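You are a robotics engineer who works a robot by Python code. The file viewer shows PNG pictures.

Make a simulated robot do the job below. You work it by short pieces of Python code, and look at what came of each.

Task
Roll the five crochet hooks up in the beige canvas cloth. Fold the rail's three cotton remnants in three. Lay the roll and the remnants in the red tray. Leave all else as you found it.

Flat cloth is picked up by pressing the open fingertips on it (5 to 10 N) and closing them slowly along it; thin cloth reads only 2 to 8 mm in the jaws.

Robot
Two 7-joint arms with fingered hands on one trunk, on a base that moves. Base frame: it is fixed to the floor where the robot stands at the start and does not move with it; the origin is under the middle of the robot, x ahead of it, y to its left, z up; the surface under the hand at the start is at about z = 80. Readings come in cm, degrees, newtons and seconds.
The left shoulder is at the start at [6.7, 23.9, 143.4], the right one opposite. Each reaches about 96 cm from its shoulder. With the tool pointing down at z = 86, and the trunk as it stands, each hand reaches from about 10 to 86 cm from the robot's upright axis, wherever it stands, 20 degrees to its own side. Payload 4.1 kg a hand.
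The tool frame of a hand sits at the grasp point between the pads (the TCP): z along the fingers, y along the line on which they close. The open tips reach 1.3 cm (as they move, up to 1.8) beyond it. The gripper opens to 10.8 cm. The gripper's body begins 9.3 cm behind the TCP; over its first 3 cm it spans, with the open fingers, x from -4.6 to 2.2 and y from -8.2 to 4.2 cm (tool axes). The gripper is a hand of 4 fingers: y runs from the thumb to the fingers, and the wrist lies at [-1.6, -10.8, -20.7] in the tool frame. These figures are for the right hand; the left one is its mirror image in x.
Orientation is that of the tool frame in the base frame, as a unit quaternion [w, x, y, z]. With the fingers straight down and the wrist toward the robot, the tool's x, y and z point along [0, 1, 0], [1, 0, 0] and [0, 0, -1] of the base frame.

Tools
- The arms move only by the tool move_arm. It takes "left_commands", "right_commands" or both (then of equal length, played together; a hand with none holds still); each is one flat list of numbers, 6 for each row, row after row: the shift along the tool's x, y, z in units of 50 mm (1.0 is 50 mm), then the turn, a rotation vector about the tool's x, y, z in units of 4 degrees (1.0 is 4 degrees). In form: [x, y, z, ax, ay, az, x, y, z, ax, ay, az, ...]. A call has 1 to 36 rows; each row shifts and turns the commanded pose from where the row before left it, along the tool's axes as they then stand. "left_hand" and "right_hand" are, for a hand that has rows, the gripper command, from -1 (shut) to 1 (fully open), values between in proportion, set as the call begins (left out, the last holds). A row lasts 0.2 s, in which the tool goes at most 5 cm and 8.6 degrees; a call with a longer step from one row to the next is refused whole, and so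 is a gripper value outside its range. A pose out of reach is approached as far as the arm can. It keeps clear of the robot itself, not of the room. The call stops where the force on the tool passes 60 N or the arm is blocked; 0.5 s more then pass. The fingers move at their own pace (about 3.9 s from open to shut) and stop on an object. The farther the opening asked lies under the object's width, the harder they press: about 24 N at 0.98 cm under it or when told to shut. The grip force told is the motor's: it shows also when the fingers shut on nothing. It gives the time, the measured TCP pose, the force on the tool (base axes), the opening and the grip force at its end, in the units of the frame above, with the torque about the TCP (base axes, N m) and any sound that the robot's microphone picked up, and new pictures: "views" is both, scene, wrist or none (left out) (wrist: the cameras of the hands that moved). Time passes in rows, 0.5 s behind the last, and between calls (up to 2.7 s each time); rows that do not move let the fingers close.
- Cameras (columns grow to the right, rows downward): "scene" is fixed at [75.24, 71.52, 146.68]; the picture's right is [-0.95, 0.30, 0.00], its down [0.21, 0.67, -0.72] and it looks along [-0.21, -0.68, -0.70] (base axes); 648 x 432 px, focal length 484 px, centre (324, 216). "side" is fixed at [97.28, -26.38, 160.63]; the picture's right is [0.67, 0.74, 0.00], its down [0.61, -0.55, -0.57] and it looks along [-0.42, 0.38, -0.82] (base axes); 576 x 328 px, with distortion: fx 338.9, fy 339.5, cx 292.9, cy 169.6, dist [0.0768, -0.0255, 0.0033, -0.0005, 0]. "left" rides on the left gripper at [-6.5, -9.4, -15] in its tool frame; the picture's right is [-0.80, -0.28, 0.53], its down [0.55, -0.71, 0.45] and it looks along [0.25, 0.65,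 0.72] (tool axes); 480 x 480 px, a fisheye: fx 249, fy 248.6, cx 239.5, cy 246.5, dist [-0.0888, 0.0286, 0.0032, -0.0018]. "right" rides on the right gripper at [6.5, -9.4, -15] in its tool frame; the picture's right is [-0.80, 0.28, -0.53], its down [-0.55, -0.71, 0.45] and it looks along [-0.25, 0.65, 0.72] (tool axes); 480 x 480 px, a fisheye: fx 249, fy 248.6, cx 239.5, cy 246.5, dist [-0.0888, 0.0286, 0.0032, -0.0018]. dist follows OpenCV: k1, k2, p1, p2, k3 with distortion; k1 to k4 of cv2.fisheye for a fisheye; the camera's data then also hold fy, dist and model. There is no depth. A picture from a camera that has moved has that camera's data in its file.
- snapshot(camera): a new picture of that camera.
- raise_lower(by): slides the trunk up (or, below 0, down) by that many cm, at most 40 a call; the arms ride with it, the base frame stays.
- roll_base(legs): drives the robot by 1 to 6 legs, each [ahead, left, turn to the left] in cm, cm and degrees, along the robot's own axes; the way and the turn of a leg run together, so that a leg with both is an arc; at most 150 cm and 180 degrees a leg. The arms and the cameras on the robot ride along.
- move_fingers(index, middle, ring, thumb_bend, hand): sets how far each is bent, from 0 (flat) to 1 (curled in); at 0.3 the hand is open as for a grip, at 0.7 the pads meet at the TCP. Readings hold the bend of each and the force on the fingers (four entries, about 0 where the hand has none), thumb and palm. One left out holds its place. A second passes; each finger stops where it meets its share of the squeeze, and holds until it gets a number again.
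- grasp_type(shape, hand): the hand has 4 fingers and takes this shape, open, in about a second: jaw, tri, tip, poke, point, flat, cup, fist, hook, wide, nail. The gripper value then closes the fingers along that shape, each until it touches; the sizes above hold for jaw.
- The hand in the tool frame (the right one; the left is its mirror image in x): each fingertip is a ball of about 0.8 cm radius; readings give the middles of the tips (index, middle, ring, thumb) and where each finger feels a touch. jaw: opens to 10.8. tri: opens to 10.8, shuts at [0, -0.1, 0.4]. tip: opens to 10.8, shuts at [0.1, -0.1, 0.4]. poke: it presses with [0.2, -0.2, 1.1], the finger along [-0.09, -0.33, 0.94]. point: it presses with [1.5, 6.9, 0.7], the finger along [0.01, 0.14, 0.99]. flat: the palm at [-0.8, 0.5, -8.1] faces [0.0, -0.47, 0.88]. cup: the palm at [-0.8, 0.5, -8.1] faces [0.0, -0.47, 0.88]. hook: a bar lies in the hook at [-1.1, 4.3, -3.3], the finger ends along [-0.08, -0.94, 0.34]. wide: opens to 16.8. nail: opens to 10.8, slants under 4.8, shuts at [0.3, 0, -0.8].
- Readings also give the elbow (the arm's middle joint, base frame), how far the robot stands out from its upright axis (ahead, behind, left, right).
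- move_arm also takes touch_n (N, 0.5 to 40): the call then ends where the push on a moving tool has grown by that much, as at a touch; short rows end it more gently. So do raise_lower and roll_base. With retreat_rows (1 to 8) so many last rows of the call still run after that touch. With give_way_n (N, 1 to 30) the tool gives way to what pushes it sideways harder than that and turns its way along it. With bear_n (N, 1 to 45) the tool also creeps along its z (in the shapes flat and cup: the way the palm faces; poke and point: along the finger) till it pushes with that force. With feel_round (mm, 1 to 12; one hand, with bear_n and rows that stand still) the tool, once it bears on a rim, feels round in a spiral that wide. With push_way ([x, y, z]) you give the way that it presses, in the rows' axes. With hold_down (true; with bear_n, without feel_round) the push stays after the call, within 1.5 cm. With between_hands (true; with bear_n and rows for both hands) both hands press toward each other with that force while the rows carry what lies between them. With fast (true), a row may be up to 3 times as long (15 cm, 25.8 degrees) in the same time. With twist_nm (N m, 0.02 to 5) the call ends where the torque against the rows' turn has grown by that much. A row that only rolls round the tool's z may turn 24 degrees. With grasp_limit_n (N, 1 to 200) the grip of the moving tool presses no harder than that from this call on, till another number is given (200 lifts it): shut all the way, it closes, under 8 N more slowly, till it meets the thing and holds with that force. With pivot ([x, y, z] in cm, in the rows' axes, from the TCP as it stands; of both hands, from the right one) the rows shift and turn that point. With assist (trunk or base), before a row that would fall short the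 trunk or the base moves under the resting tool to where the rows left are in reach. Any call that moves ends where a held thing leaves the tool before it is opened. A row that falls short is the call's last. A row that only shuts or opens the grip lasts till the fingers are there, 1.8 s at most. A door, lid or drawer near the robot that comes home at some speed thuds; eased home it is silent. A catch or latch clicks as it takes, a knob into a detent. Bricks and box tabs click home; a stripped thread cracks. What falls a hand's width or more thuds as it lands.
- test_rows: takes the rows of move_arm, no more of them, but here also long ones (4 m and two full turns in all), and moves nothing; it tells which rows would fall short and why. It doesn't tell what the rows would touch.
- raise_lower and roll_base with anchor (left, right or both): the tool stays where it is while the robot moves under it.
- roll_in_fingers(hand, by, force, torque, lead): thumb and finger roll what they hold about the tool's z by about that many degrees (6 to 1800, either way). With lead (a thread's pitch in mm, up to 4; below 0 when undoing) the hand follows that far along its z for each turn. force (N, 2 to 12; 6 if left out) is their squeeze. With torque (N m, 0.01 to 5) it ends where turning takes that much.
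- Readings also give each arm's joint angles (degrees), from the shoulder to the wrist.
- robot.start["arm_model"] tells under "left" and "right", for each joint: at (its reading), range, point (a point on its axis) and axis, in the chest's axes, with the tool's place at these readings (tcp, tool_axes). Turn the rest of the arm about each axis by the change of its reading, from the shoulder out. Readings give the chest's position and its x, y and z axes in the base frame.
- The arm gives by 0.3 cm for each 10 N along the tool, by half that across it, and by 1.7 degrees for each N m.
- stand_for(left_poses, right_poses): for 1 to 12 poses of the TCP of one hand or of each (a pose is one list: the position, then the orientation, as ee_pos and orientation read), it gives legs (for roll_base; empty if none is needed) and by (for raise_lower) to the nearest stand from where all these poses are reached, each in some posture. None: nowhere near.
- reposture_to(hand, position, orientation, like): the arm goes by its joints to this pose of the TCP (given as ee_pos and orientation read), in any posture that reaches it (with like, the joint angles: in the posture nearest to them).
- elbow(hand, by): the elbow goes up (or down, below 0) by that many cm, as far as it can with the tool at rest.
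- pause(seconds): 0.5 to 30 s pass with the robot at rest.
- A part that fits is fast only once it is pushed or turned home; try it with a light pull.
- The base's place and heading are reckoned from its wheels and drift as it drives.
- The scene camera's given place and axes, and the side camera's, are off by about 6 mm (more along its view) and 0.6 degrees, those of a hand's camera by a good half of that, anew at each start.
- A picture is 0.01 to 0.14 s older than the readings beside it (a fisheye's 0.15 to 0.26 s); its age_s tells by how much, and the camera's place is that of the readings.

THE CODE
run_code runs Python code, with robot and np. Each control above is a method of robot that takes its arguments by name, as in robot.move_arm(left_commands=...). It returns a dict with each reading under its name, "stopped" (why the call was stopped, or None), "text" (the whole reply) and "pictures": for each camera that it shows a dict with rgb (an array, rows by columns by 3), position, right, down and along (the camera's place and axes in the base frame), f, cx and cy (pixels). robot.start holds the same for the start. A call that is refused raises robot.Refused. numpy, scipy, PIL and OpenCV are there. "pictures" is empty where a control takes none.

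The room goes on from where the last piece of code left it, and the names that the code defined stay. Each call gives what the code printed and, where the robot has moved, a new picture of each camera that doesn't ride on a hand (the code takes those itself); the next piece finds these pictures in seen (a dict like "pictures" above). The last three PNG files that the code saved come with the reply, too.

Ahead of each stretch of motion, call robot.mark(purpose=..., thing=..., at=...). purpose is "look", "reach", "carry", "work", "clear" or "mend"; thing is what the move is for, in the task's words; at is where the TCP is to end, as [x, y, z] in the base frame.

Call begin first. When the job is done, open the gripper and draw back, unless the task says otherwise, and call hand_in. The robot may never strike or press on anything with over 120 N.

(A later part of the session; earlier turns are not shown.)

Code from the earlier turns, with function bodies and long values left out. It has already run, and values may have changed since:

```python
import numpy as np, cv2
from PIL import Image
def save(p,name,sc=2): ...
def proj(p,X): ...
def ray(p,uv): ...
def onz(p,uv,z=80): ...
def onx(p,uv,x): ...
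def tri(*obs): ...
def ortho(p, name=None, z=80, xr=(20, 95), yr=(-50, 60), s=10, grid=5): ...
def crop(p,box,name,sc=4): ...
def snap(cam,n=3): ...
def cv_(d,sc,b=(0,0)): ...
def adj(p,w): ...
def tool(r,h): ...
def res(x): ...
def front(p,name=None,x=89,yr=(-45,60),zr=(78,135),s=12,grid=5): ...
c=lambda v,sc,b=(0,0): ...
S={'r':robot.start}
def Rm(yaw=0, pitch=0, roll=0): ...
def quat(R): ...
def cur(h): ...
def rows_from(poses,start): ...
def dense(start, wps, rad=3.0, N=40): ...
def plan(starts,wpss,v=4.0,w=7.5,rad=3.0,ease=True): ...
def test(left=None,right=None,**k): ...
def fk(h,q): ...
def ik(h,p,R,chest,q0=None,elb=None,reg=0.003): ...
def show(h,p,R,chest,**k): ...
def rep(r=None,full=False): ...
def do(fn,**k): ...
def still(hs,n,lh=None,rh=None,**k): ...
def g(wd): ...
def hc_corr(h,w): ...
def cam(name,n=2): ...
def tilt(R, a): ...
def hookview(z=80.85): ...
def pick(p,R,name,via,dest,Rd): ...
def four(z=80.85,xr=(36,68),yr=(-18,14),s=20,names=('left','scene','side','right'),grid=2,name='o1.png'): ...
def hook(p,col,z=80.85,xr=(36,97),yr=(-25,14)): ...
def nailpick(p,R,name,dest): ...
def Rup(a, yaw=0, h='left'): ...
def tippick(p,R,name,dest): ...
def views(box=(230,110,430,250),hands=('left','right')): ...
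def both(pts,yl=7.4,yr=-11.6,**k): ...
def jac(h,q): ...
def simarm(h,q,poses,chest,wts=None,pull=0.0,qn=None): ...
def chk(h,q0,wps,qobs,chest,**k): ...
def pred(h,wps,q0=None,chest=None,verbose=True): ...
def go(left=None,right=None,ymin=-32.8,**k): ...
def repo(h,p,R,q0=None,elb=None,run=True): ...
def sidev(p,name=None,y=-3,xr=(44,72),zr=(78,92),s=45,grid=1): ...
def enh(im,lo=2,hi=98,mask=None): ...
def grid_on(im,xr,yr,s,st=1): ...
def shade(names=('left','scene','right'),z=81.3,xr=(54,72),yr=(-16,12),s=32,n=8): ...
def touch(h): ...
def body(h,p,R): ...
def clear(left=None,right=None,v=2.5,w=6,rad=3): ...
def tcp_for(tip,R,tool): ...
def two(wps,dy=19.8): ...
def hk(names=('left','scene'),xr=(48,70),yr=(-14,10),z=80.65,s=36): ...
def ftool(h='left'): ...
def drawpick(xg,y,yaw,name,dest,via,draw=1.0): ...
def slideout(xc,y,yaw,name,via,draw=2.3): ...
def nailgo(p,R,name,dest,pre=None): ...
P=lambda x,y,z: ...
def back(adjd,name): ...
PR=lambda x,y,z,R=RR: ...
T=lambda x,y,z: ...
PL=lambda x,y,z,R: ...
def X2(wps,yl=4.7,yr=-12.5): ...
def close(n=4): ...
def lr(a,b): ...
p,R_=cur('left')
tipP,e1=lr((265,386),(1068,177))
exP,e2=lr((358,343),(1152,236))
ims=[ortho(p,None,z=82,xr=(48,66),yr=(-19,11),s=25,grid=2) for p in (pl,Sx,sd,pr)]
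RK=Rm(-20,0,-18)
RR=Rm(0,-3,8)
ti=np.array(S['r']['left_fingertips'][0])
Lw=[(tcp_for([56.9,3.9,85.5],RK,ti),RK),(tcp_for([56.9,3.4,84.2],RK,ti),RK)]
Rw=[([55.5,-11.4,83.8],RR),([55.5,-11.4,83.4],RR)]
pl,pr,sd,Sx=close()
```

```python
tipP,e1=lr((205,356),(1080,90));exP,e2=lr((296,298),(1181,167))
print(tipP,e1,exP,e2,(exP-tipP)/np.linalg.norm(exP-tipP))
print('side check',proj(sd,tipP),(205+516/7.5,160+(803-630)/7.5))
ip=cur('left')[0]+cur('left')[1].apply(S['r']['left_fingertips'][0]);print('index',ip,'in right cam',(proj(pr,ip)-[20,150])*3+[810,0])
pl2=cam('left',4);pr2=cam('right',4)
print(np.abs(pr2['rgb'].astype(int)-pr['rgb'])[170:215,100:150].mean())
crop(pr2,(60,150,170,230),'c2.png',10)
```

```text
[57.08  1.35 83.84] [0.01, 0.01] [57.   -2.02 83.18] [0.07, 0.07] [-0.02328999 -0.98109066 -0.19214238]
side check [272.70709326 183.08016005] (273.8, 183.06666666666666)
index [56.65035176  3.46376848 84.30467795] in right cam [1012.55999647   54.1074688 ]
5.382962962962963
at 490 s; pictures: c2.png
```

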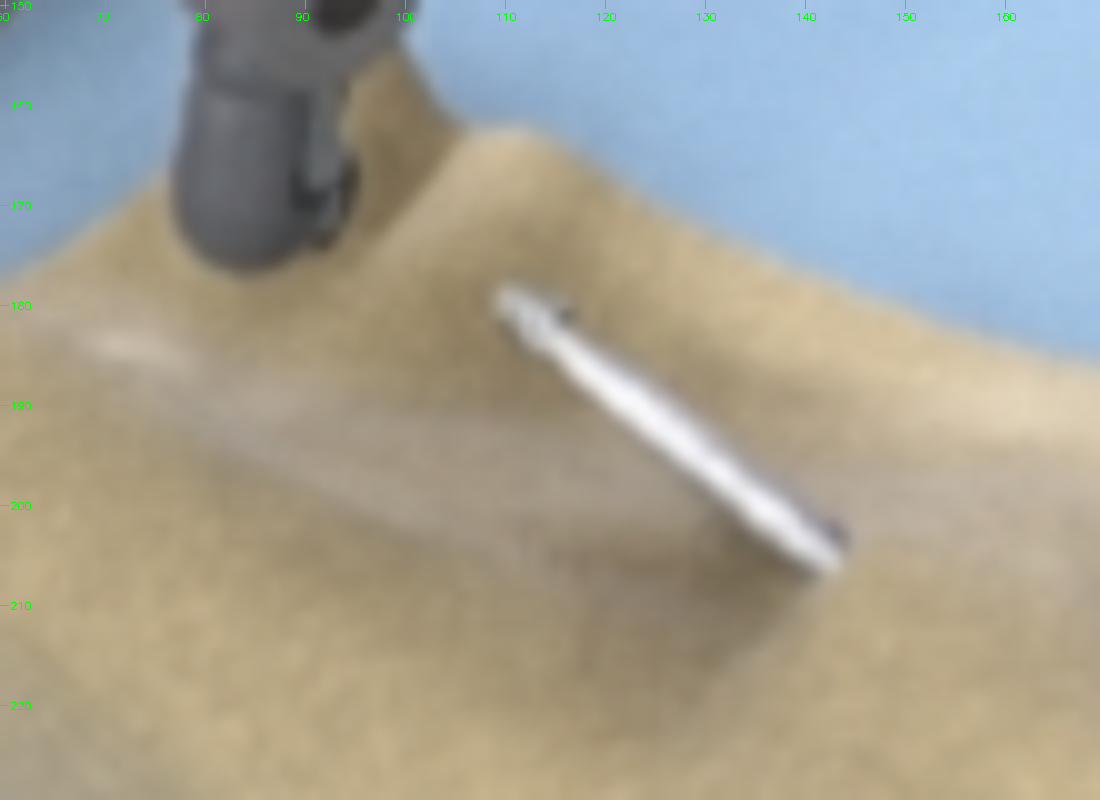

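```python
ball,e=tri((pl,(252,295.5)),(pr2,(84.5,169.7)));print('ball seen',ball,e)
off=ball-cur('left')[0];print(off)
ax_=np.array([-0.023,-0.981,-0.192])
B=lambda s,d=(0,0,0):(tipP+ax_*s+np.array(d)-off,RK)
robot.mark(purpose='mend',thing='crochet hook',at=[float(v) for v in B(0.7)[0]])
wps=[B(-1.4,(0,0,0.05)),B(0.7,(0,0,0.05))]
clear(wps,None)
go(left=wps,v=0.35,rad=0.3,ease=False,touch_n=8)
rep();touch('left');touch('right')
pl,pr,sd,Sx=close()
```

```text
ball seen [56.37  3.43 84.48] [0.1, 0.1]
[-0.26 -0.51 -0.08]
clear [6.7 5.1]
   > right_touch: [-, [-1.4, 4.32, 1.31], -, -]
t 492.1 stopped: None | base [1.98, -0.21, -0.4] chest [2.07, -0.08, 143.36] out [62.0, 29.0, 42.0, 39.0]
  left [57.31  1.16 83.95] F [2.0, 1.9, -0.5] w 0.0 gf 0.0 ff [0.2, 0.0, 0.0, 0.0, 0.0, 0.1] elb [24.0, 33.9, 109.4] q [19.2, 20.4, -53.7, 86.9, 16.7, -42.0, 44.9]
  right [ 55.54 -11.38  81.72] F [-0.1, -1.5, 5.2] w 7.15 gf 0.0 ff [0.0, 1.9, 0.0, 0.1, 0.0, 0.0] elb [15.6, -31.2, 106.3] q [6.5, 14.0, -38.9, 89.1, -4.3, -54.7, 48.5]
left touch [] [0.2, 0.0, 0.0, 0.0, 0.0, 0.1]
right touch [('mid', [59.79, -12.56, 80.03])] [0.0, 1.9, 0.0, 0.1, 0.0, 0.0]
at 493 s; pictures: scene, side, l.png
```

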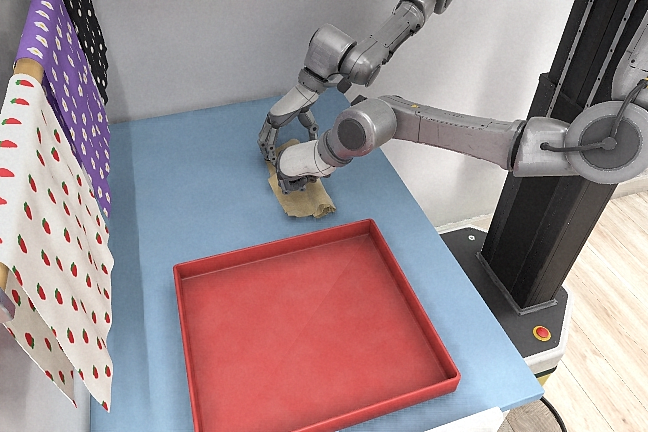

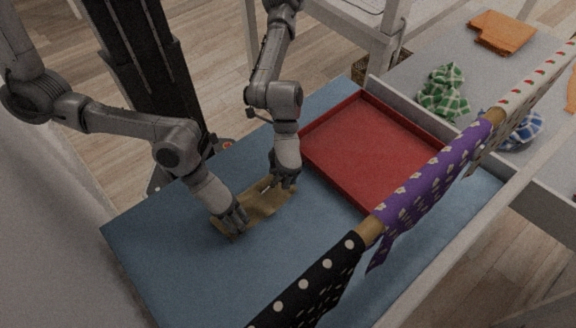

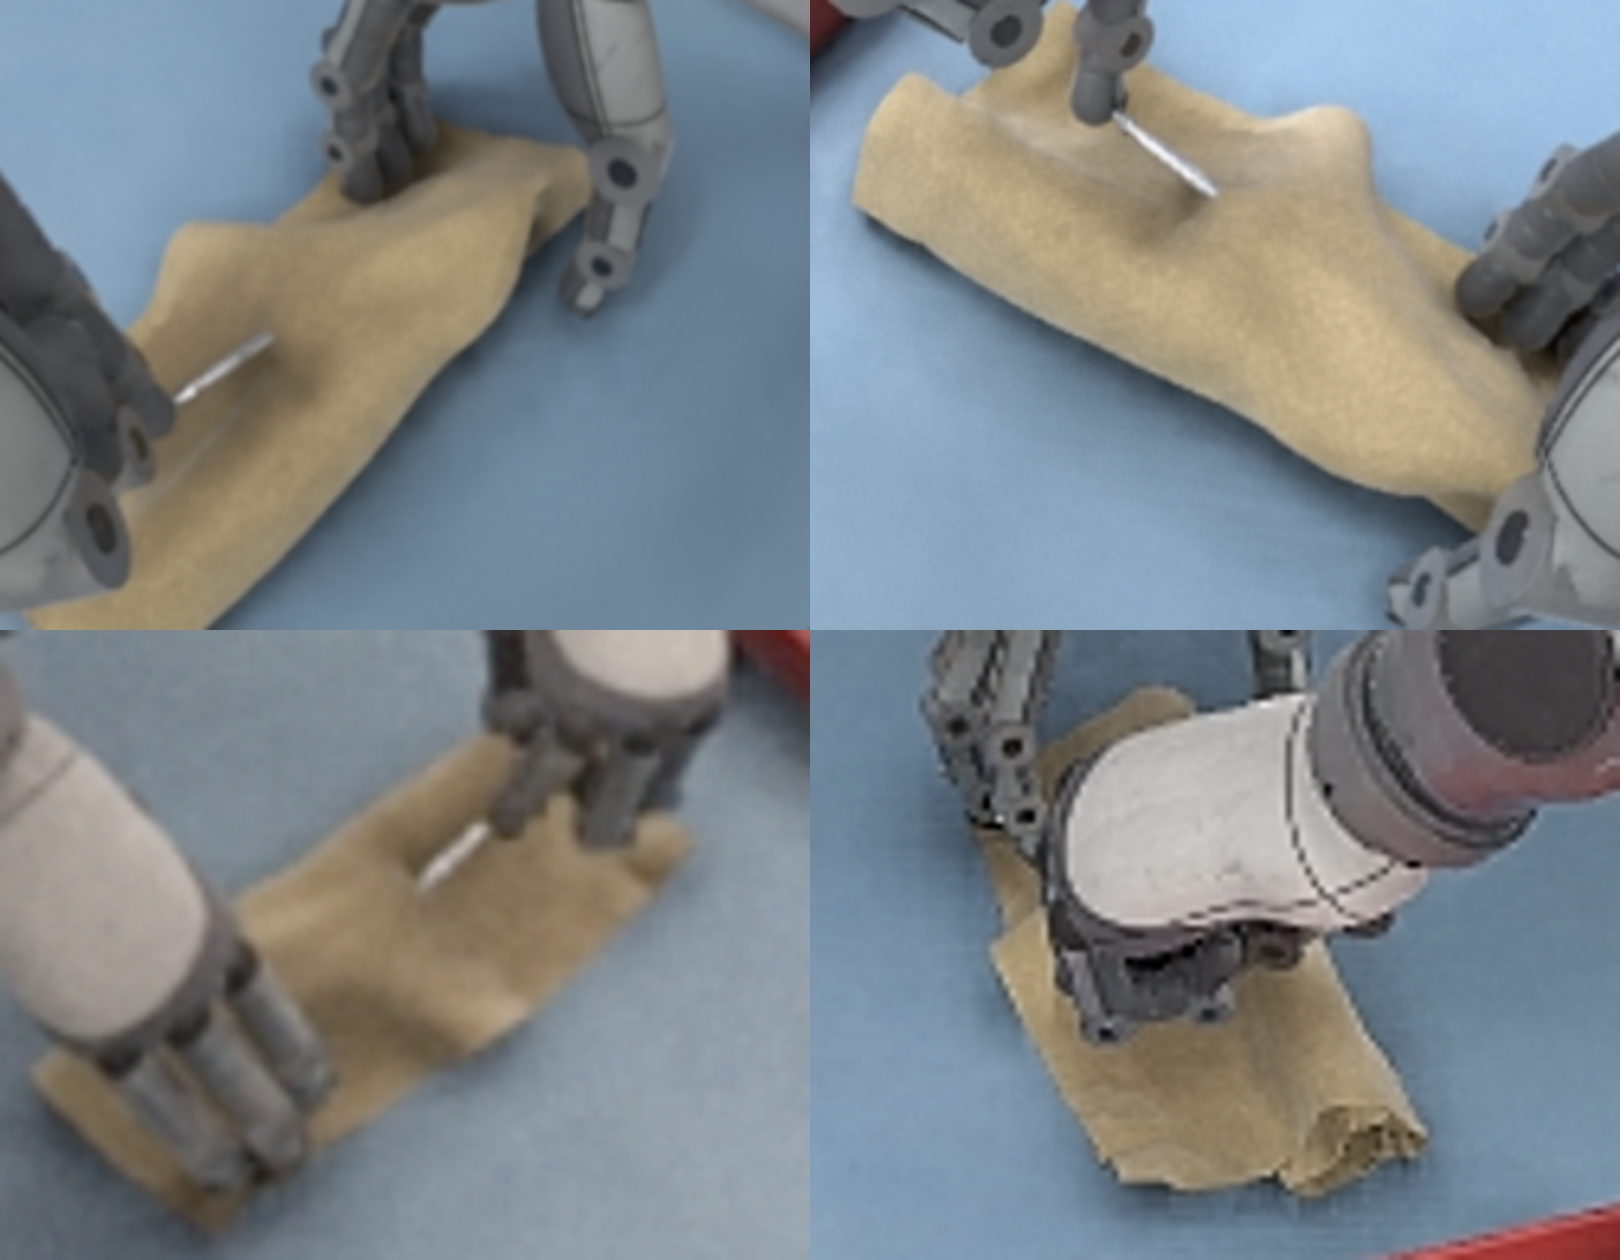

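```python
robot.mark(purpose='mend',thing='roll',at=[56.6,6.2,84.8])
pL,_=cur('left');pR,RR=cur('right')
RQ=Rm(20,0,18)
Lw=[(pL+[0,1.5,0.7],RK),([56.6,6.2,85.0],RK)]
Rw=[(pR+[0,0,2.8],RR),([57.2,-7.5,87.5],Rm(14,0,14))]
clear(Lw,Rw);pred('right',Rw)
go(left=Lw,right=Rw,v=1.3,w=5,rad=1.5)
do('grasp_type',shape='poke',hand='right')
rep(full=True)
pl,pr,sd,Sx=close()
ims=[ortho(p,None,z=81.3,xr=(48,66),yr=(-19,11),s=25,grid=2) for p in (pl,Sx,sd,pr)]
Image.fromarray(np.vstack([np.hstack(ims[:2]),np.hstack(ims[2:])])).save('o1.png')
```

```text
clear [ 5.6  6.8  8.1  9.4 10.1]
right q [ 12.  19. -41.  96.  12. -54.  38.] elbow [ 19.4 -34.3 107.9] elbow y range -34.3 -31.5 zmin 106.4 wrist y -16.5 -15.8 zmin 103.9
Traceback (most recent call last):
  File "code185", line 7, in <module>
    go(left=Lw,right=Rw,v=1.3,w=5,rad=1.5)
    ~~^^^^^^^^^^^^^^^^^^^^^^^^^^^^^^^^^^^^
  File "code51", line 11, in go
    if e<ymin or wv<-34: raise RuntimeError('right arm too near the wall: elbow %.1f wrist %.1f'%(e,wv))
                         ^^^^^^^^^^^^^^^^^^^^^^^^^^^^^^^^^^^^^^^^^^^^^^^^^^^^^^^^^^^^^^^^^^^^^^^^^^^^^^^
RuntimeError: right arm too near the wall: elbow -34.3 wrist -16.5
at 493 s; pictures: none, as the robot has not moved
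```

```python
for y,yw,rl in[(-4,8,12),(-2,10,14),(1,20,18),(1,10,18),(1,10,24),(-4,10,18),(-4,20,18)]:
    print(y,yw,rl,end=' ');pred('right',[(pR+[0,0,2.8],RR),([57.2,y,86],Rm(yw,0,rl))])
    print('   ',min(np.linalg.norm(p-q)-r1-r2 for p,r1 in body('left',[56.6,6.2,81.5],RK)[:2] for q,r2 in body('right',[57.2,y,84],Rm(yw,0,rl))[:2]).round(1),
      min(np.linalg.norm(p-q)-r1-r2 for p,r1 in body('left',[56.6,6.2,81.5],RK) for q,r2 in body('right',[57.2,y,84],Rm(yw,0,rl))).round(1))
```

```text
-4 8 12 right q [ 11.  12. -42.  91.   0. -55.  45.] elbow [ 18.7 -29.3 106.6] elbow y range -31.5 -29.3 zmin 106.4 wrist y -15.8 -11.3 zmin 104.0
    5.1 5.1
-2 10 14 right q [ 12.  11. -43.  90.   2. -54.  44.] elbow [ 19.3 -28.7 106.7] elbow y range -31.5 -28.7 zmin 106.4 wrist y -15.8 -10.4 zmin 103.9
    4.1 4.1
1 20 18 right q [ 16.  13. -46.  88.  15. -49.  36.] elbow [ 22.2 -29.8 107.8] elbow y range -31.6 -29.8 zmin 106.4 wrist y -15.8 -10.2 zmin 104.0
    3.9 1.7
1 10 18 right q [ 12.   9. -43.  88.   4. -51.  45.] elbow [ 19.6 -27.2 106.6] elbow y range -31.5 -27.2 zmin 106.4 wrist y -15.8 -8.7 zmin 104.0
    2.3 2.0
1 10 24 right q [ 12.  10. -42.  88.  10. -47.  44.] elbow [ 19.4 -28.2 106.7] elbow y range -31.5 -28.2 zmin 106.4 wrist y -15.8 -10.6 zmin 104.0
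    4.0 2.1
-4 10 18 right q [ 11.  14. -41.  92.   9. -51.  43.] elbow [ 18.8 -31.  106.9] elbow y range -31.6 -31.0 zmin 106.4 wrist y -15.8 -13.7 zmin 104.0
    7.1 6.9
-4 20 18 right q [ 15.  19. -44.  92.  20. -48.  34.] elbow [ 21.4 -33.7 108.4] elbow y range -33.7 -31.4 zmin 106.4 wrist y -15.9 -15.2 zmin 103.8
    8.8 6.4
at 493 s; pictures: none, as the robot has not moved
```

```python
RQ=Rm(10,0,20)
Lw=[(pL+[0,2.5,0.8],RK),([56.6,6.2,85.0],RK)]
Rw=[(pR+[0,0.3,3.2],RR),([57.0,-5.0,88.5],Rm(8,0,16))]
clear(Lw,Rw);pred('right',Rw)
go(left=Lw,right=Rw,v=1.5,w=5,rad=1.5)
do('grasp_type',shape='poke',hand='right')
rep(full=True)
pl,pr,sd,Sx=close()
ims=[ortho(p,None,z=81.3,xr=(48,66),yr=(-19,11),s=25,grid=2) for p in (pl,Sx,sd,pr)]
Image.fromarray(np.vstack([np.hstack(ims[:2]),np.hstack(ims[2:])])).save('o1.png')
```

```text
clear [5.7 6.7 7.1 7.2 7.4 7.5]
right q [ 10.  14. -40.  97.   6. -57.  44.] elbow [ 18.3 -31.2 106.9] elbow y range -31.6 -31.2 zmin 106.4 wrist y -15.7 -13.7 zmin 104.0
t 496.2 stopped: None | base [1.98, -0.21, -0.4] chest [2.17, -0.05, 143.36] out [61.0, 29.0, 47.0, 38.0]
  left [56.61  6.24 84.98] F [0.3, 1.7, -1.4] w 0.0 gf 0.0 ff [0.0, 0.1, 0.0, 0.0, 0.0, 0.1] elb [22.9, 38.3, 110.5] q [17.6, 27.1, -52.6, 93.0, 20.5, -42.7, 43.3]
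     tips [[56.56, 5.81, 84.87], [57.12, 8.73, 89.55], [57.44, 10.69, 89.91], [56.42, 7.1, 89.36]] tool [[-0.37, 0.1, 0.23], [1.0, -0.4, -5.12], [2.75, -0.78, -6.05], [-0.63, -0.5, -4.39]] [0.71, 0.93, 0.95, 1.0]
  right [56.95 -4.98 88.35] F [0.7, -3.3, -0.3] w 0.0 gf 0.0 ff [0.1, 0.0, 0.0, 0.0, 0.0, 0.0] elb [18.0, -31.0, 106.7] q [9.9, 13.9, -39.8, 97.2, 5.6, -56.9, 43.4]
     tips [[57.46, -4.56, 87.9], [57.07, -7.35, 92.82], [56.82, -9.13, 92.67], [56.93, -5.53, 92.47]] tool [[0.21, 0.57, 0.52], [-1.04, -0.24, -4.95], [-2.74, -0.74, -5.27], [0.61, -0.12, -4.11]] [0.67, 0.92, 0.91, 1.0]
at 496 s; pictures: scene, side, l.png, o1.png
```

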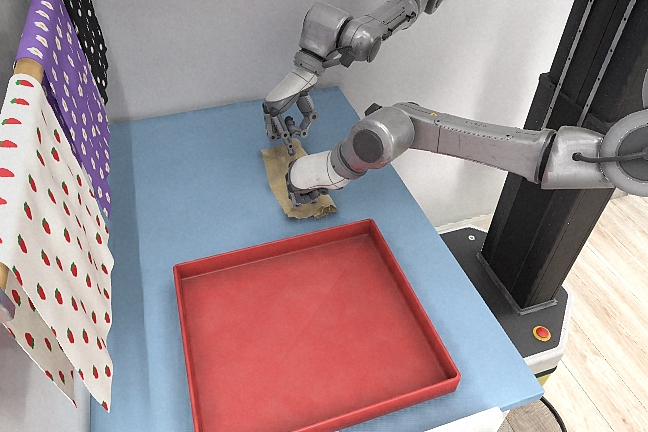

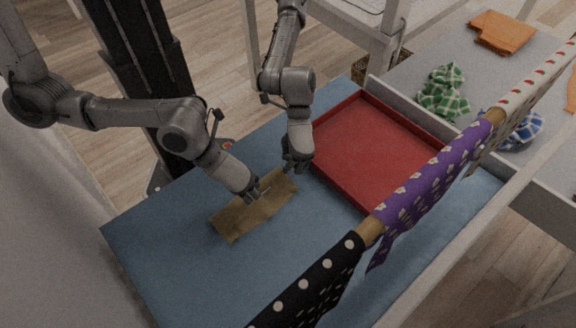

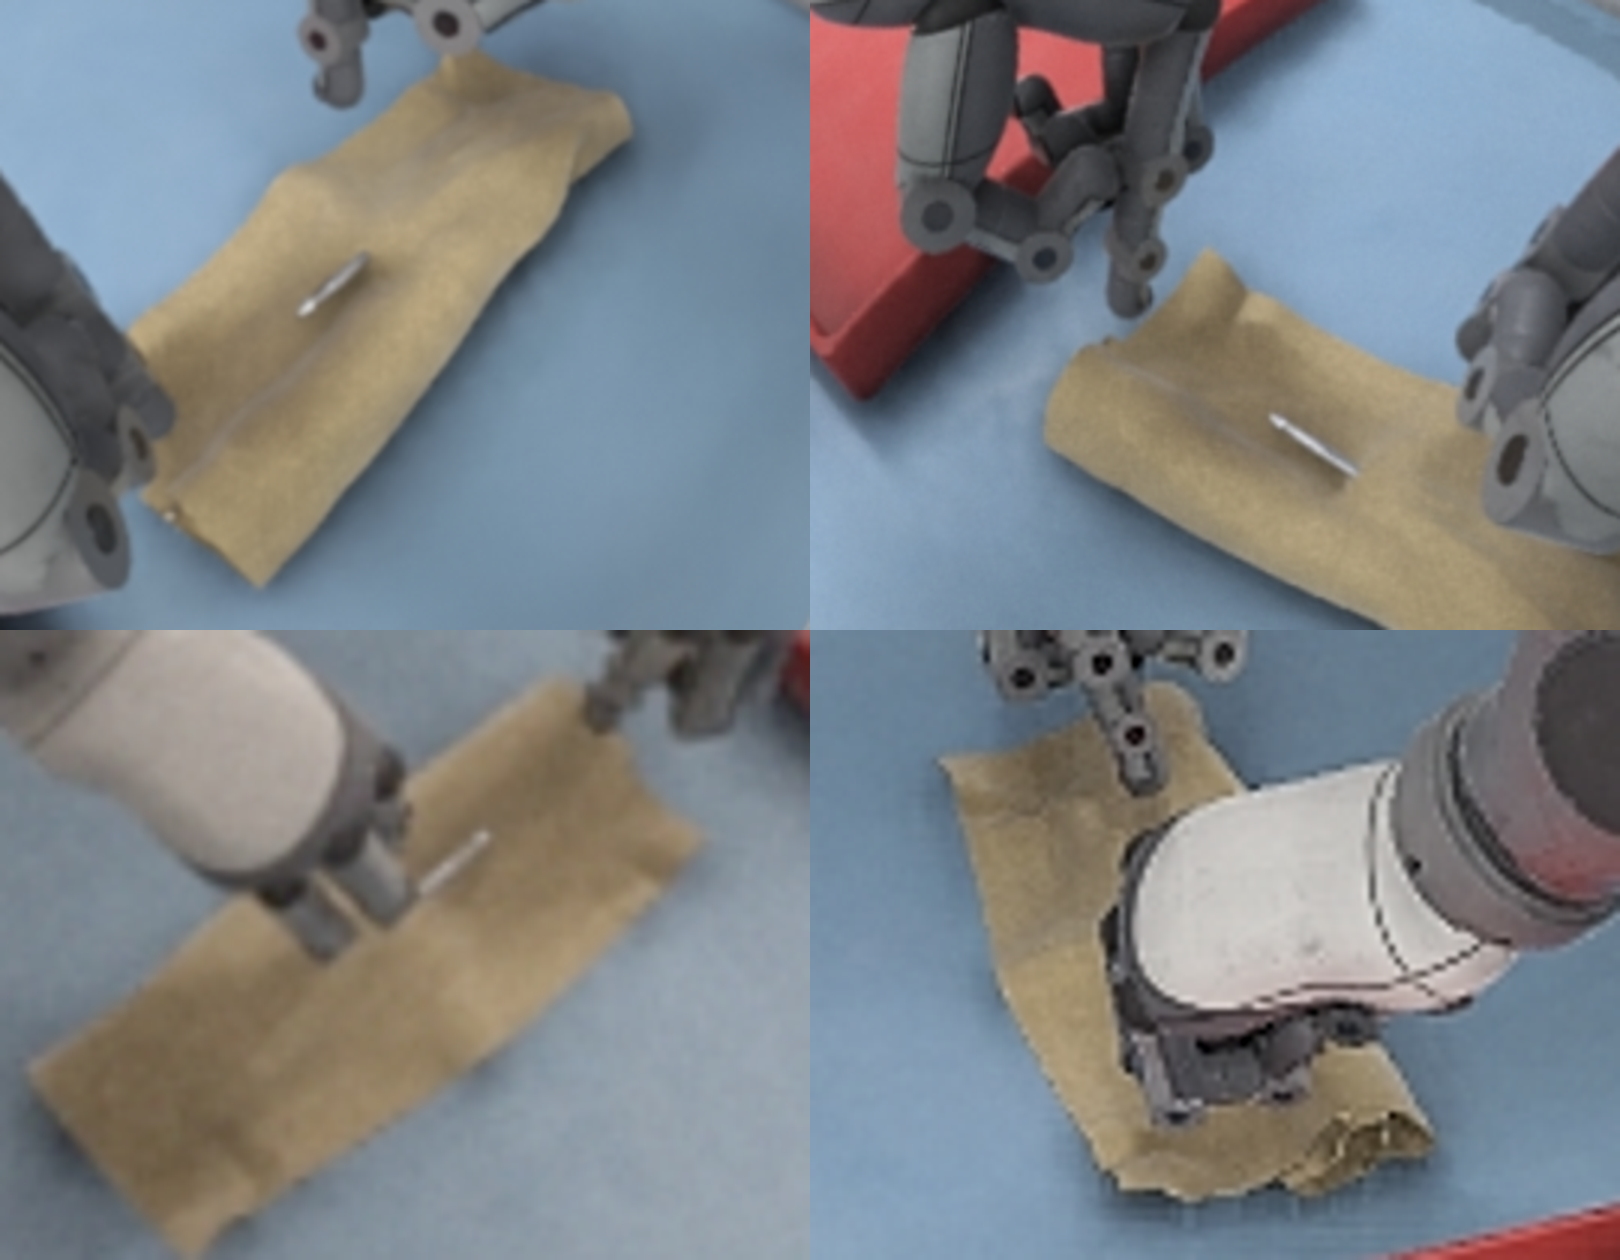

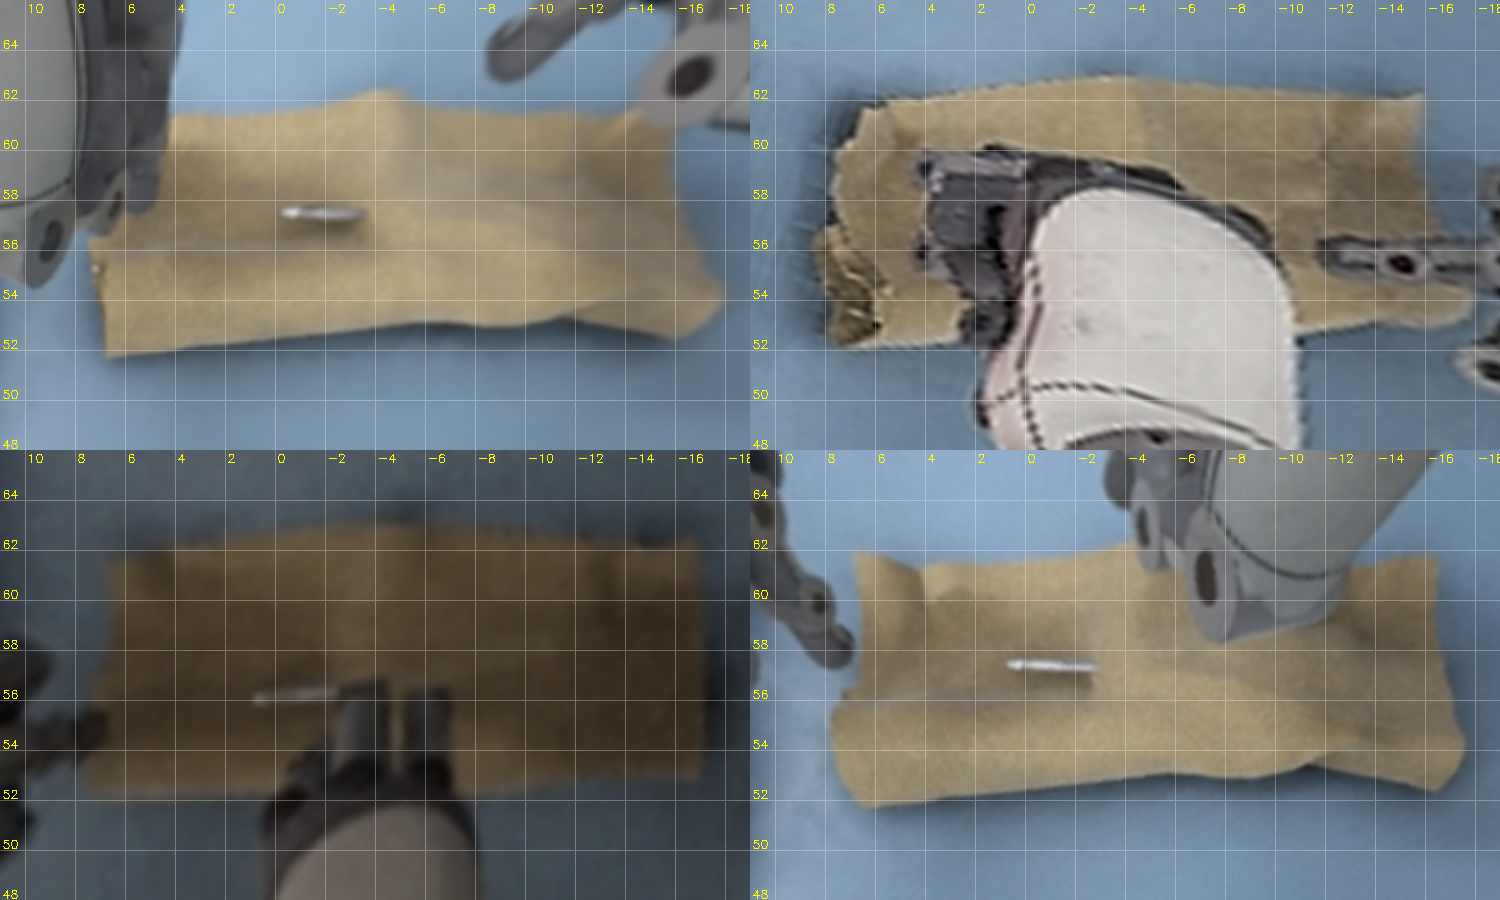

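```python
robot.mark(purpose='mend',thing='roll',at=[56.5,6.2,81.4])
go(left=[([56.5,6.2,81.3],RK)],v=0.45,ease=False,touch_n=5)
rep(full=True)
still(['left'],5,bear_n=7,hold_down=True,push_way=[float(v) for v in RK.inv().apply([0,0,-1])])
rep(full=True);touch('left')
pl,pr,sd,Sx=close()
```

```text
t 498.5 stopped: None | base [1.98, -0.21, -0.4] chest [2.18, -0.05, 143.36] out [61.0, 29.0, 45.0, 38.0]
  left [56.55  6.23 81.35] F [1.3, 1.8, 0.8] w 0.0 gf 0.1 ff [0.0, 0.1, 0.1, 0.1, 0.0, 0.0] elb [22.2, 36.7, 109.6] q [16.6, 24.5, -52.8, 86.2, 19.1, -37.2, 41.8]
     tips [[56.5, 5.8, 81.24], [57.02, 8.74, 85.92], [57.32, 10.7, 86.27], [56.32, 7.1, 85.72]] tool [[-0.37, 0.1, 0.23], [1.0, -0.4, -5.12], [2.75, -0.78, -6.05], [-0.63, -0.5, -4.39]] [0.71, 0.93, 0.95, 1.0]
  right [56.97 -4.98 88.33] F [0.8, -3.3, -0.2] w 0.0 gf 0.0 ff [0.0, 0.0, 0.0, 0.0, 0.1, 0.1] elb [18.0, -31.0, 106.7] q [9.9, 13.9, -39.8, 97.1, 5.7, -56.9, 43.4]
     tips [[56.92, -4.61, 88.09], [56.93, -7.43, 93.0], [56.81, -9.29, 93.24], [56.74, -5.67, 92.74]] tool [[0.29, 0.0, 0.33], [-1.03, -0.41, -5.15], [-2.72, -0.79, -5.89], [0.6, -0.34, -4.42]] [0.71, 0.93, 0.95, 1.0]
t 499.7 stopped: None | base [1.98, -0.21, -0.4] chest [2.13, -0.07, 143.36] out [61.0, 29.0, 45.0, 38.0]
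  left [56.57  6.18 81.19] F [1.7, 1.6, 5.2] w 0.0 gf 0.0 ff [0.0, 0.0, 0.0, 0.0, 0.1, 0.0] elb [22.2, 36.6, 109.6] q [16.5, 24.3, -52.8, 85.7, 19.1, -36.8, 41.7]
     tips [[56.38, 5.89, 81.0], [57.02, 8.7, 85.75], [57.32, 10.67, 86.09], [56.33, 7.07, 85.56]] tool [[-0.26, -0.08, 0.28], [1.0, -0.4, -5.12], [2.75, -0.78, -6.05], [-0.63, -0.5, -4.39]] [0.71, 0.93, 0.95, 1.0]
  right [56.96 -4.99 88.33] F [0.9, -3.2, -0.2] w 0.0 gf 0.0 ff [0.0, 0.1, 0.1, 0.0, 0.0, 0.1] elb [18.0, -31.0, 106.7] q [10.0, 13.9, -39.8, 97.1, 5.7, -56.9, 43.4]
     tips [[56.91, -4.62, 88.09], [56.92, -7.44, 93.0], [56.8, -9.3, 93.24], [56.73, -5.68, 92.74]] tool [[0.29, 0.0, 0.33], [-1.03, -0.41, -5.15], [-2.72, -0.79, -5.89], [0.6, -0.34, -4.42]] [0.71, 0.93, 0.95, 1.0]
left touch [] [0.0, 0.0, 0.0, 0.0, 0.1, 0.0]
at 500 s; pictures: scene, side, l.png
```

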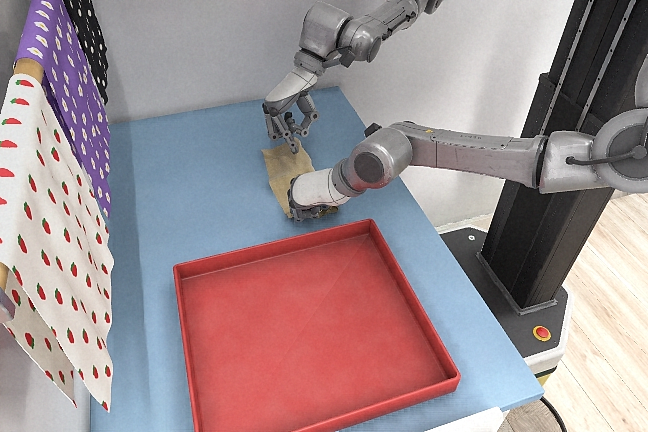

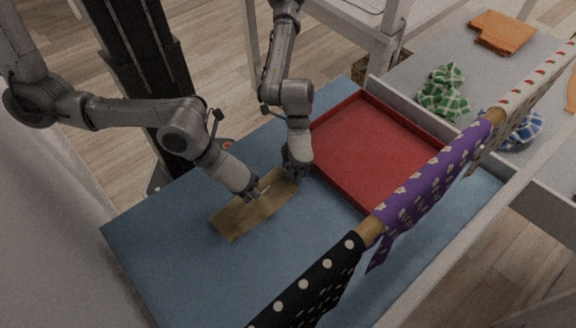

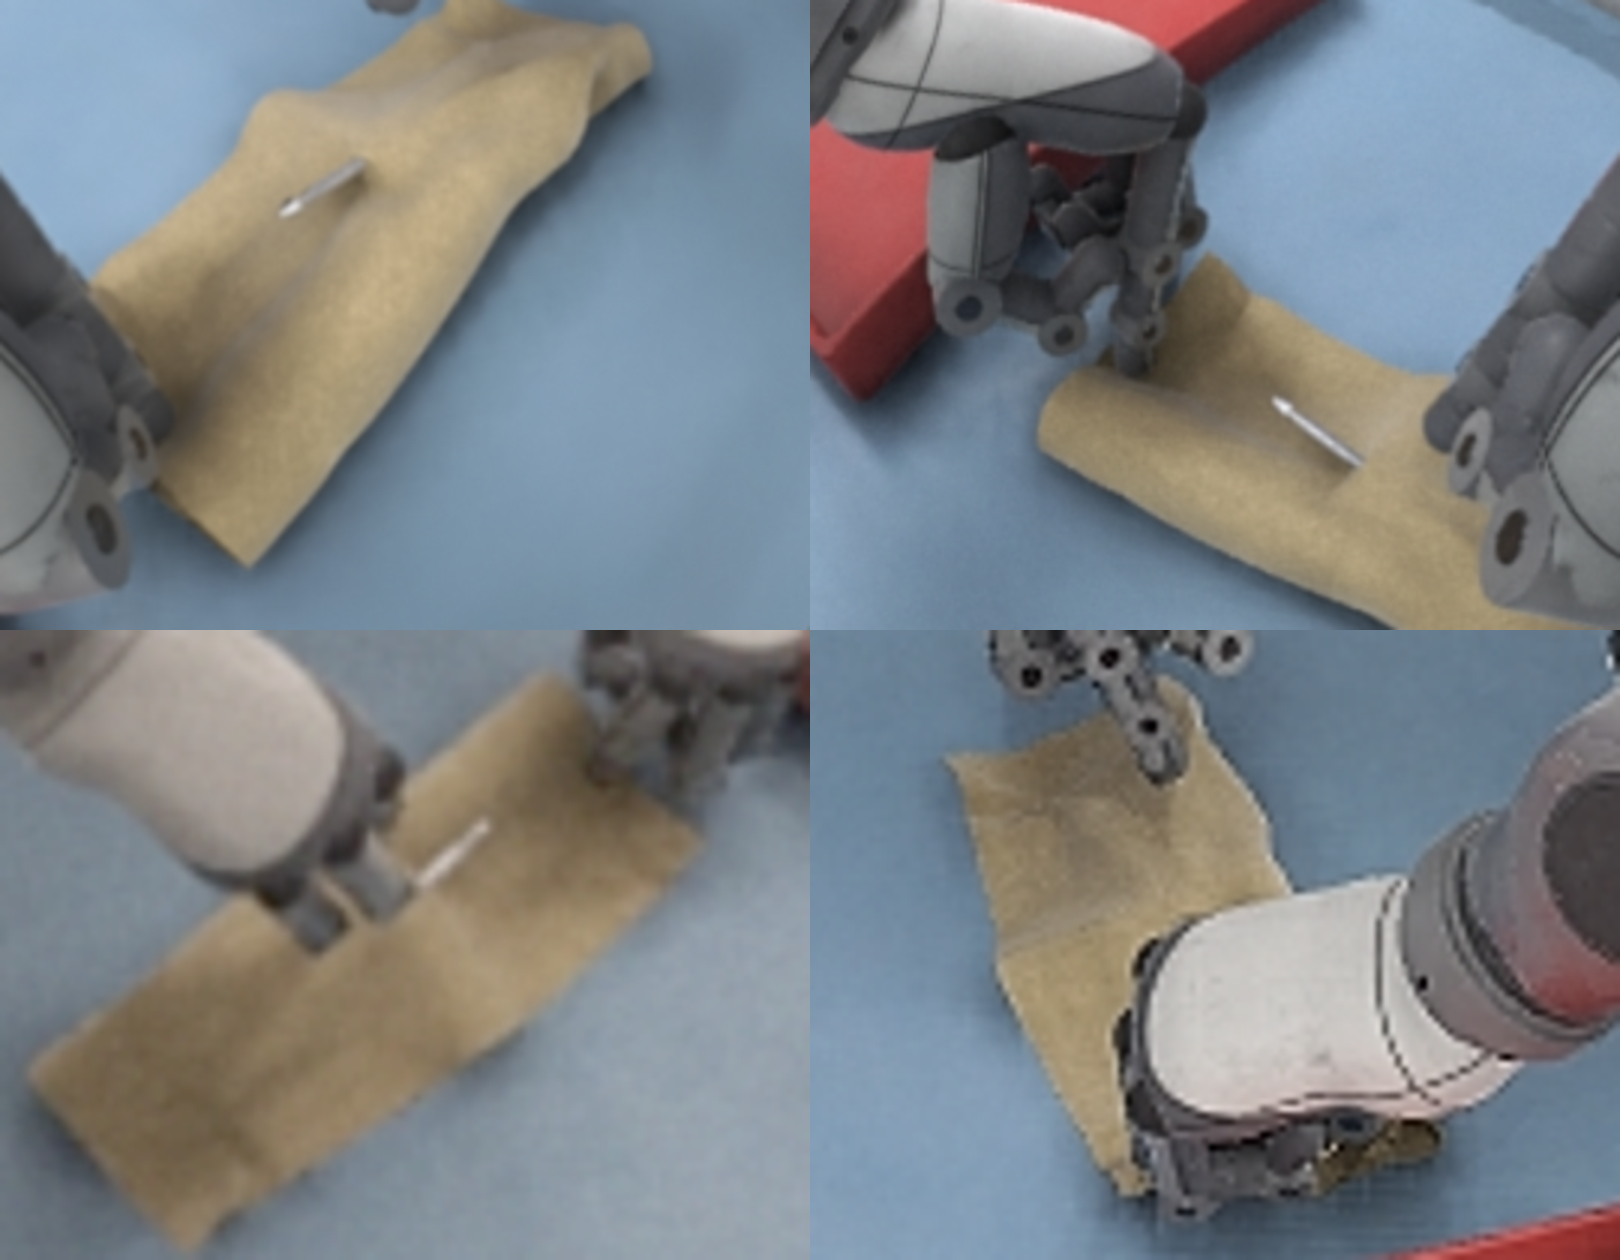

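```python
tipP,e1=lr((280,213),(1273,399));exP,e2=lr((365,166),(1362,464))
ax_=(exP-tipP)/np.linalg.norm(exP-tipP)
print(tipP,e1,exP,e2,ax_)
RQ=Rm(10,0,20)
offr=RQ.apply([0.3,-0.1,0.35])
B=lambda s,d=(0,0,0):(tipP+ax_*s+np.array(d)-offr,RQ)
wps=[B(-1.0,(0,0,3.0)),B(-1.6,(0,0,0.15))]
clear(None,wps);pred('right',wps)
robot.mark(purpose='mend',thing='crochet hook',at=[float(v) for v in wps[-1][0]])
go(right=wps,v=1.2,w=3,rad=1.0,touch_n=8)
rep(full=True)
pl=cam('left',4);pr=cam('right',4)
crop(pl,(230,150,370,290),'c1.png',7);crop(pr,(150,230,290,370),'c2.png',7)
```

```text
[56.89  0.39 83.74] [0.01, 0.01] [56.95 -2.96 82.83] [0.08, 0.08] [ 0.01728152 -0.96488512 -0.26210312]
clear [7.6 5.5 3.4 2.  1.9]
right q [ 12.   7. -42.  85.   5. -48.  44.] elbow [ 19.1 -26.5 106.4] elbow y range -30.3 -26.5 zmin 106.4 wrist y -12.8 -8.8 zmin 103.4
t 503.9 stopped: None | base [1.98, -0.21, -0.4] chest [2.06, -0.04, 143.39] out [61.0, 29.0, 45.0, 37.0]
  left [56.55  6.2  81.23] F [-1.9, 1.8, 7.5] w 0.0 gf 0.0 ff [0.0, 0.0, 0.1, 0.0, 0.0, 0.1] elb [22.3, 36.6, 109.6] q [16.6, 24.3, -52.8, 85.6, 19.2, -36.7, 41.6]
     tips [[56.54, 5.91, 81.0], [57.0, 8.72, 85.79], [57.3, 10.69, 86.13], [56.31, 7.09, 85.6]] tool [[-0.19, 0.09, 0.3], [1.0, -0.4, -5.12], [2.75, -0.78, -6.05], [-0.63, -0.5, -4.39]] [0.71, 0.93, 0.95, 1.0]
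  right [57.05  1.64 84.56] F [1.8, -1.3, 1.1] w 0.0 gf 0.1 ff [0.0, 0.0, 0.0, 0.0, 0.0, 0.0] elb [20.9, -29.2, 107.2] q [14.7, 12.0, -48.5, 85.6, 4.9, -46.2, 52.5]
     tips [[56.98, 2.02, 84.35], [57.12, -1.15, 89.03], [57.07, -3.03, 89.14], [56.88, 0.62, 88.91]] tool [[0.29, 0.0, 0.33], [-1.03, -0.41, -5.15], [-2.72, -0.79, -5.89], [0.6, -0.34, -4.42]] [0.71, 0.93, 0.95, 1.0]
at 505 s; pictures: scene, side, c1.png, c2.png
```

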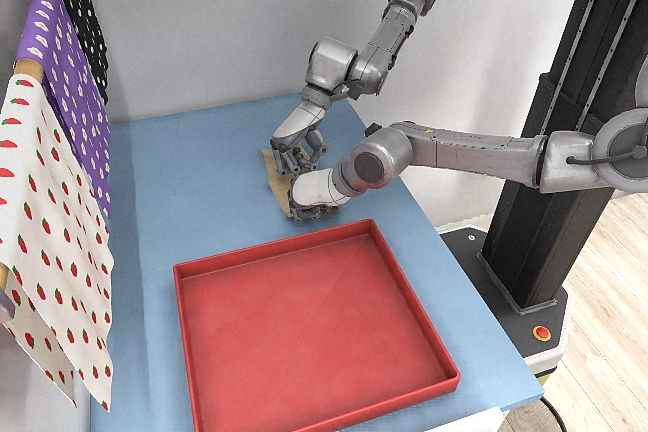

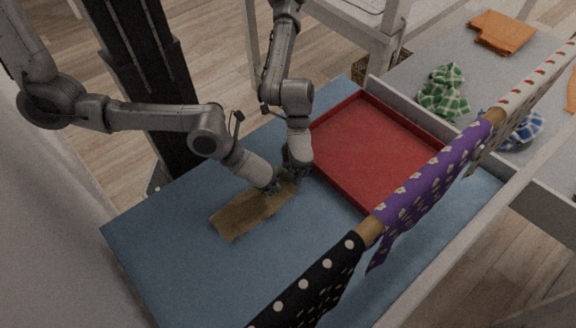

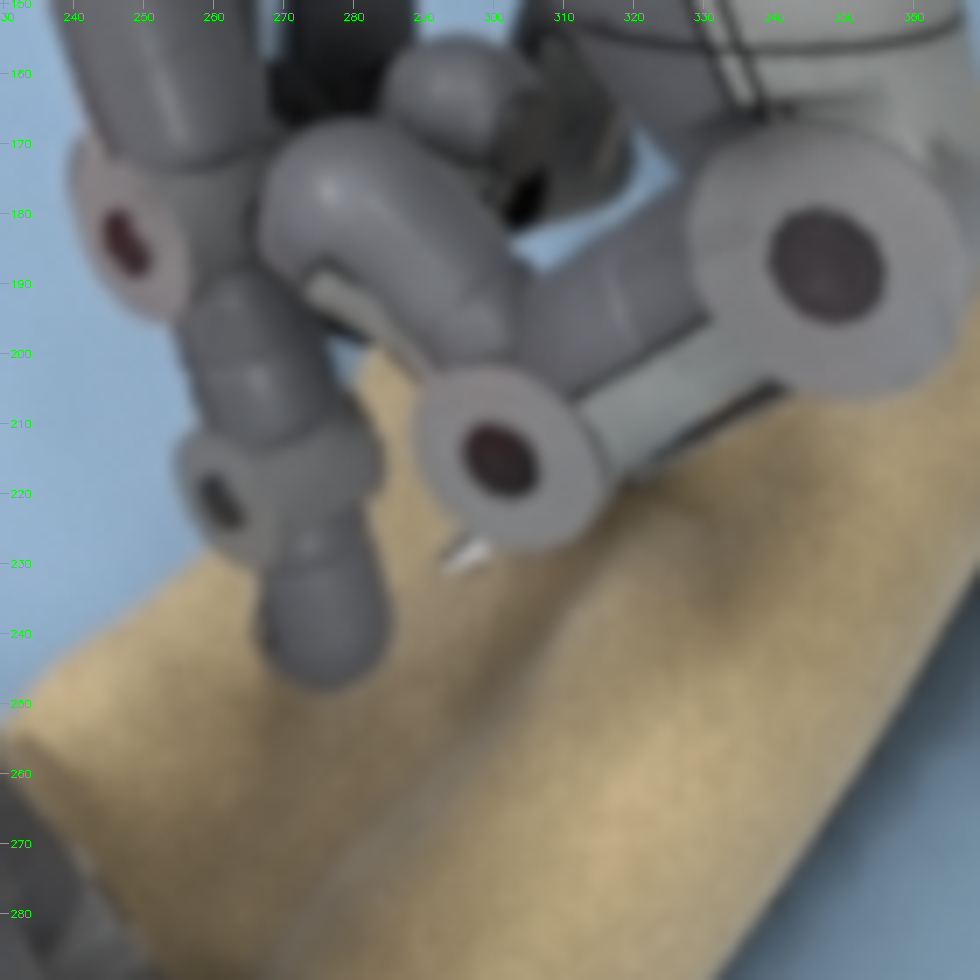

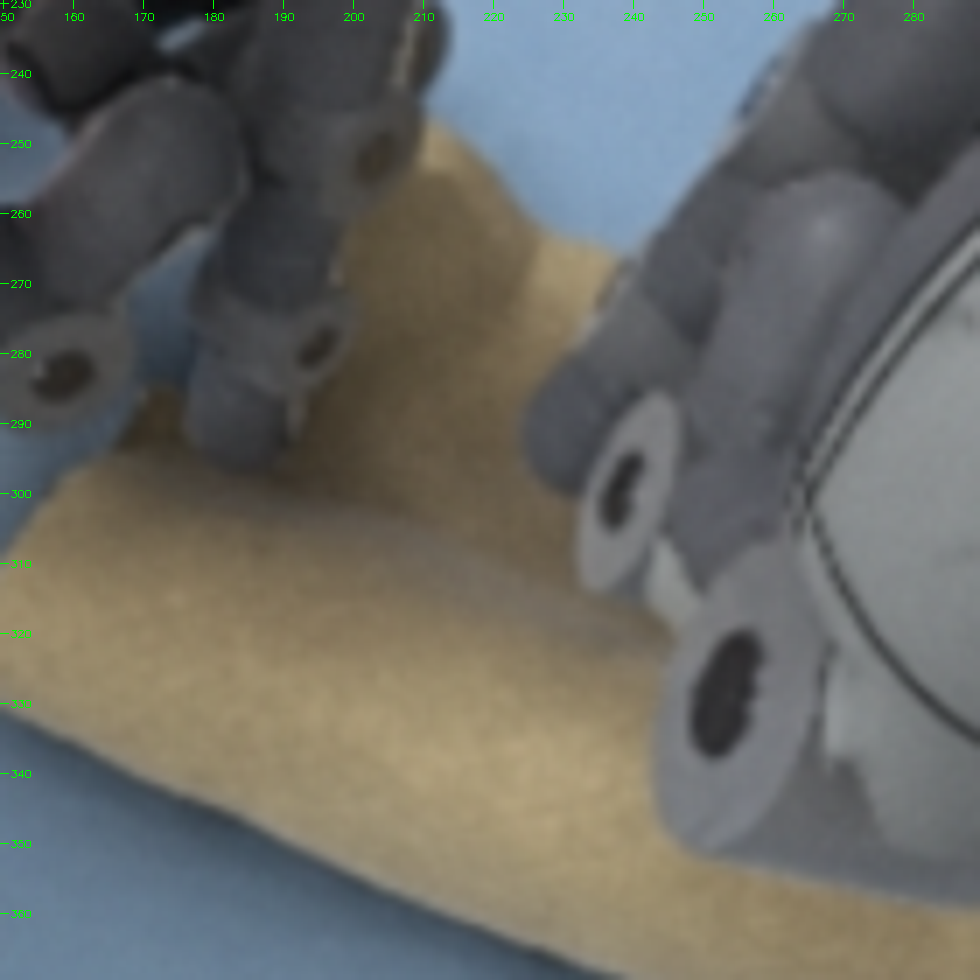

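```python
ball,e=tri((pl,(276,238.5)),(pr,(234,291)));print('ball seen',ball,e,'target',tipP-1.6*ax_)
offr=ball-cur('right')[0]
ax_=np.array([0.0,-0.978,-0.21])
wps=[B(-1.0,(0,0,0.0)),B(1.3,(0,0,0.0))]
robot.mark(purpose='mend',thing='crochet hook',at=[float(v) for v in wps[-1][0]])
go(right=wps,v=0.3,w=3,rad=0.2,ease=False,touch_n=10)
rep();touch('right')
def close2(n=4):
    pl=cam('left',n);pr=cam('right',n);sd=cam('side',n)
    a=np.array(Image.fromarray(pl['rgb'][130:340,215:445]).resize((920,840),Image.BICUBIC))
    c=np.array(Image.fromarray(np.clip((sd['rgb'][160:244,205:305]/255.)**0.7*330,0,255).astype(np.uint8)).resize((1000,840),Image.BICUBIC))
    Image.fromarray(np.hstack([a,c])).save('l.png');return pl,pr,sd
pl,pr,sd=close2()
```

```text
ball seen [57.    2.02 84.32] [0.02, 0.02] target [56.86234956  1.9338162  84.159365  ]
t 507.4 stopped: None | base [1.99, -0.21, -0.4] chest [2.13, -0.07, 143.39] out [61.0, 29.0, 45.0, 39.0]
  left [56.62  6.21 81.13] F [-0.1, 1.1, 4.3] w 0.0 gf 0.0 ff [0.0, 0.1, 0.0, 0.0, 0.1, 0.0] elb [22.3, 36.5, 109.6] q [16.6, 24.3, -52.8, 85.5, 19.1, -36.7, 41.6]
  right [56.9  -1.31 83.8 ] F [1.4, -0.9, -1.2] w 0.0 gf 0.1 ff [0.3, 0.0, 0.1, 0.0, 0.1, 0.0] elb [20.3, -31.2, 107.4] q [13.8, 15.0, -47.9, 86.8, 6.9, -45.2, 51.1]
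right touch [] [0.3, 0.0, 0.1, 0.0, 0.1, 0.0]
at 509 s; pictures: scene, side, l.png
```

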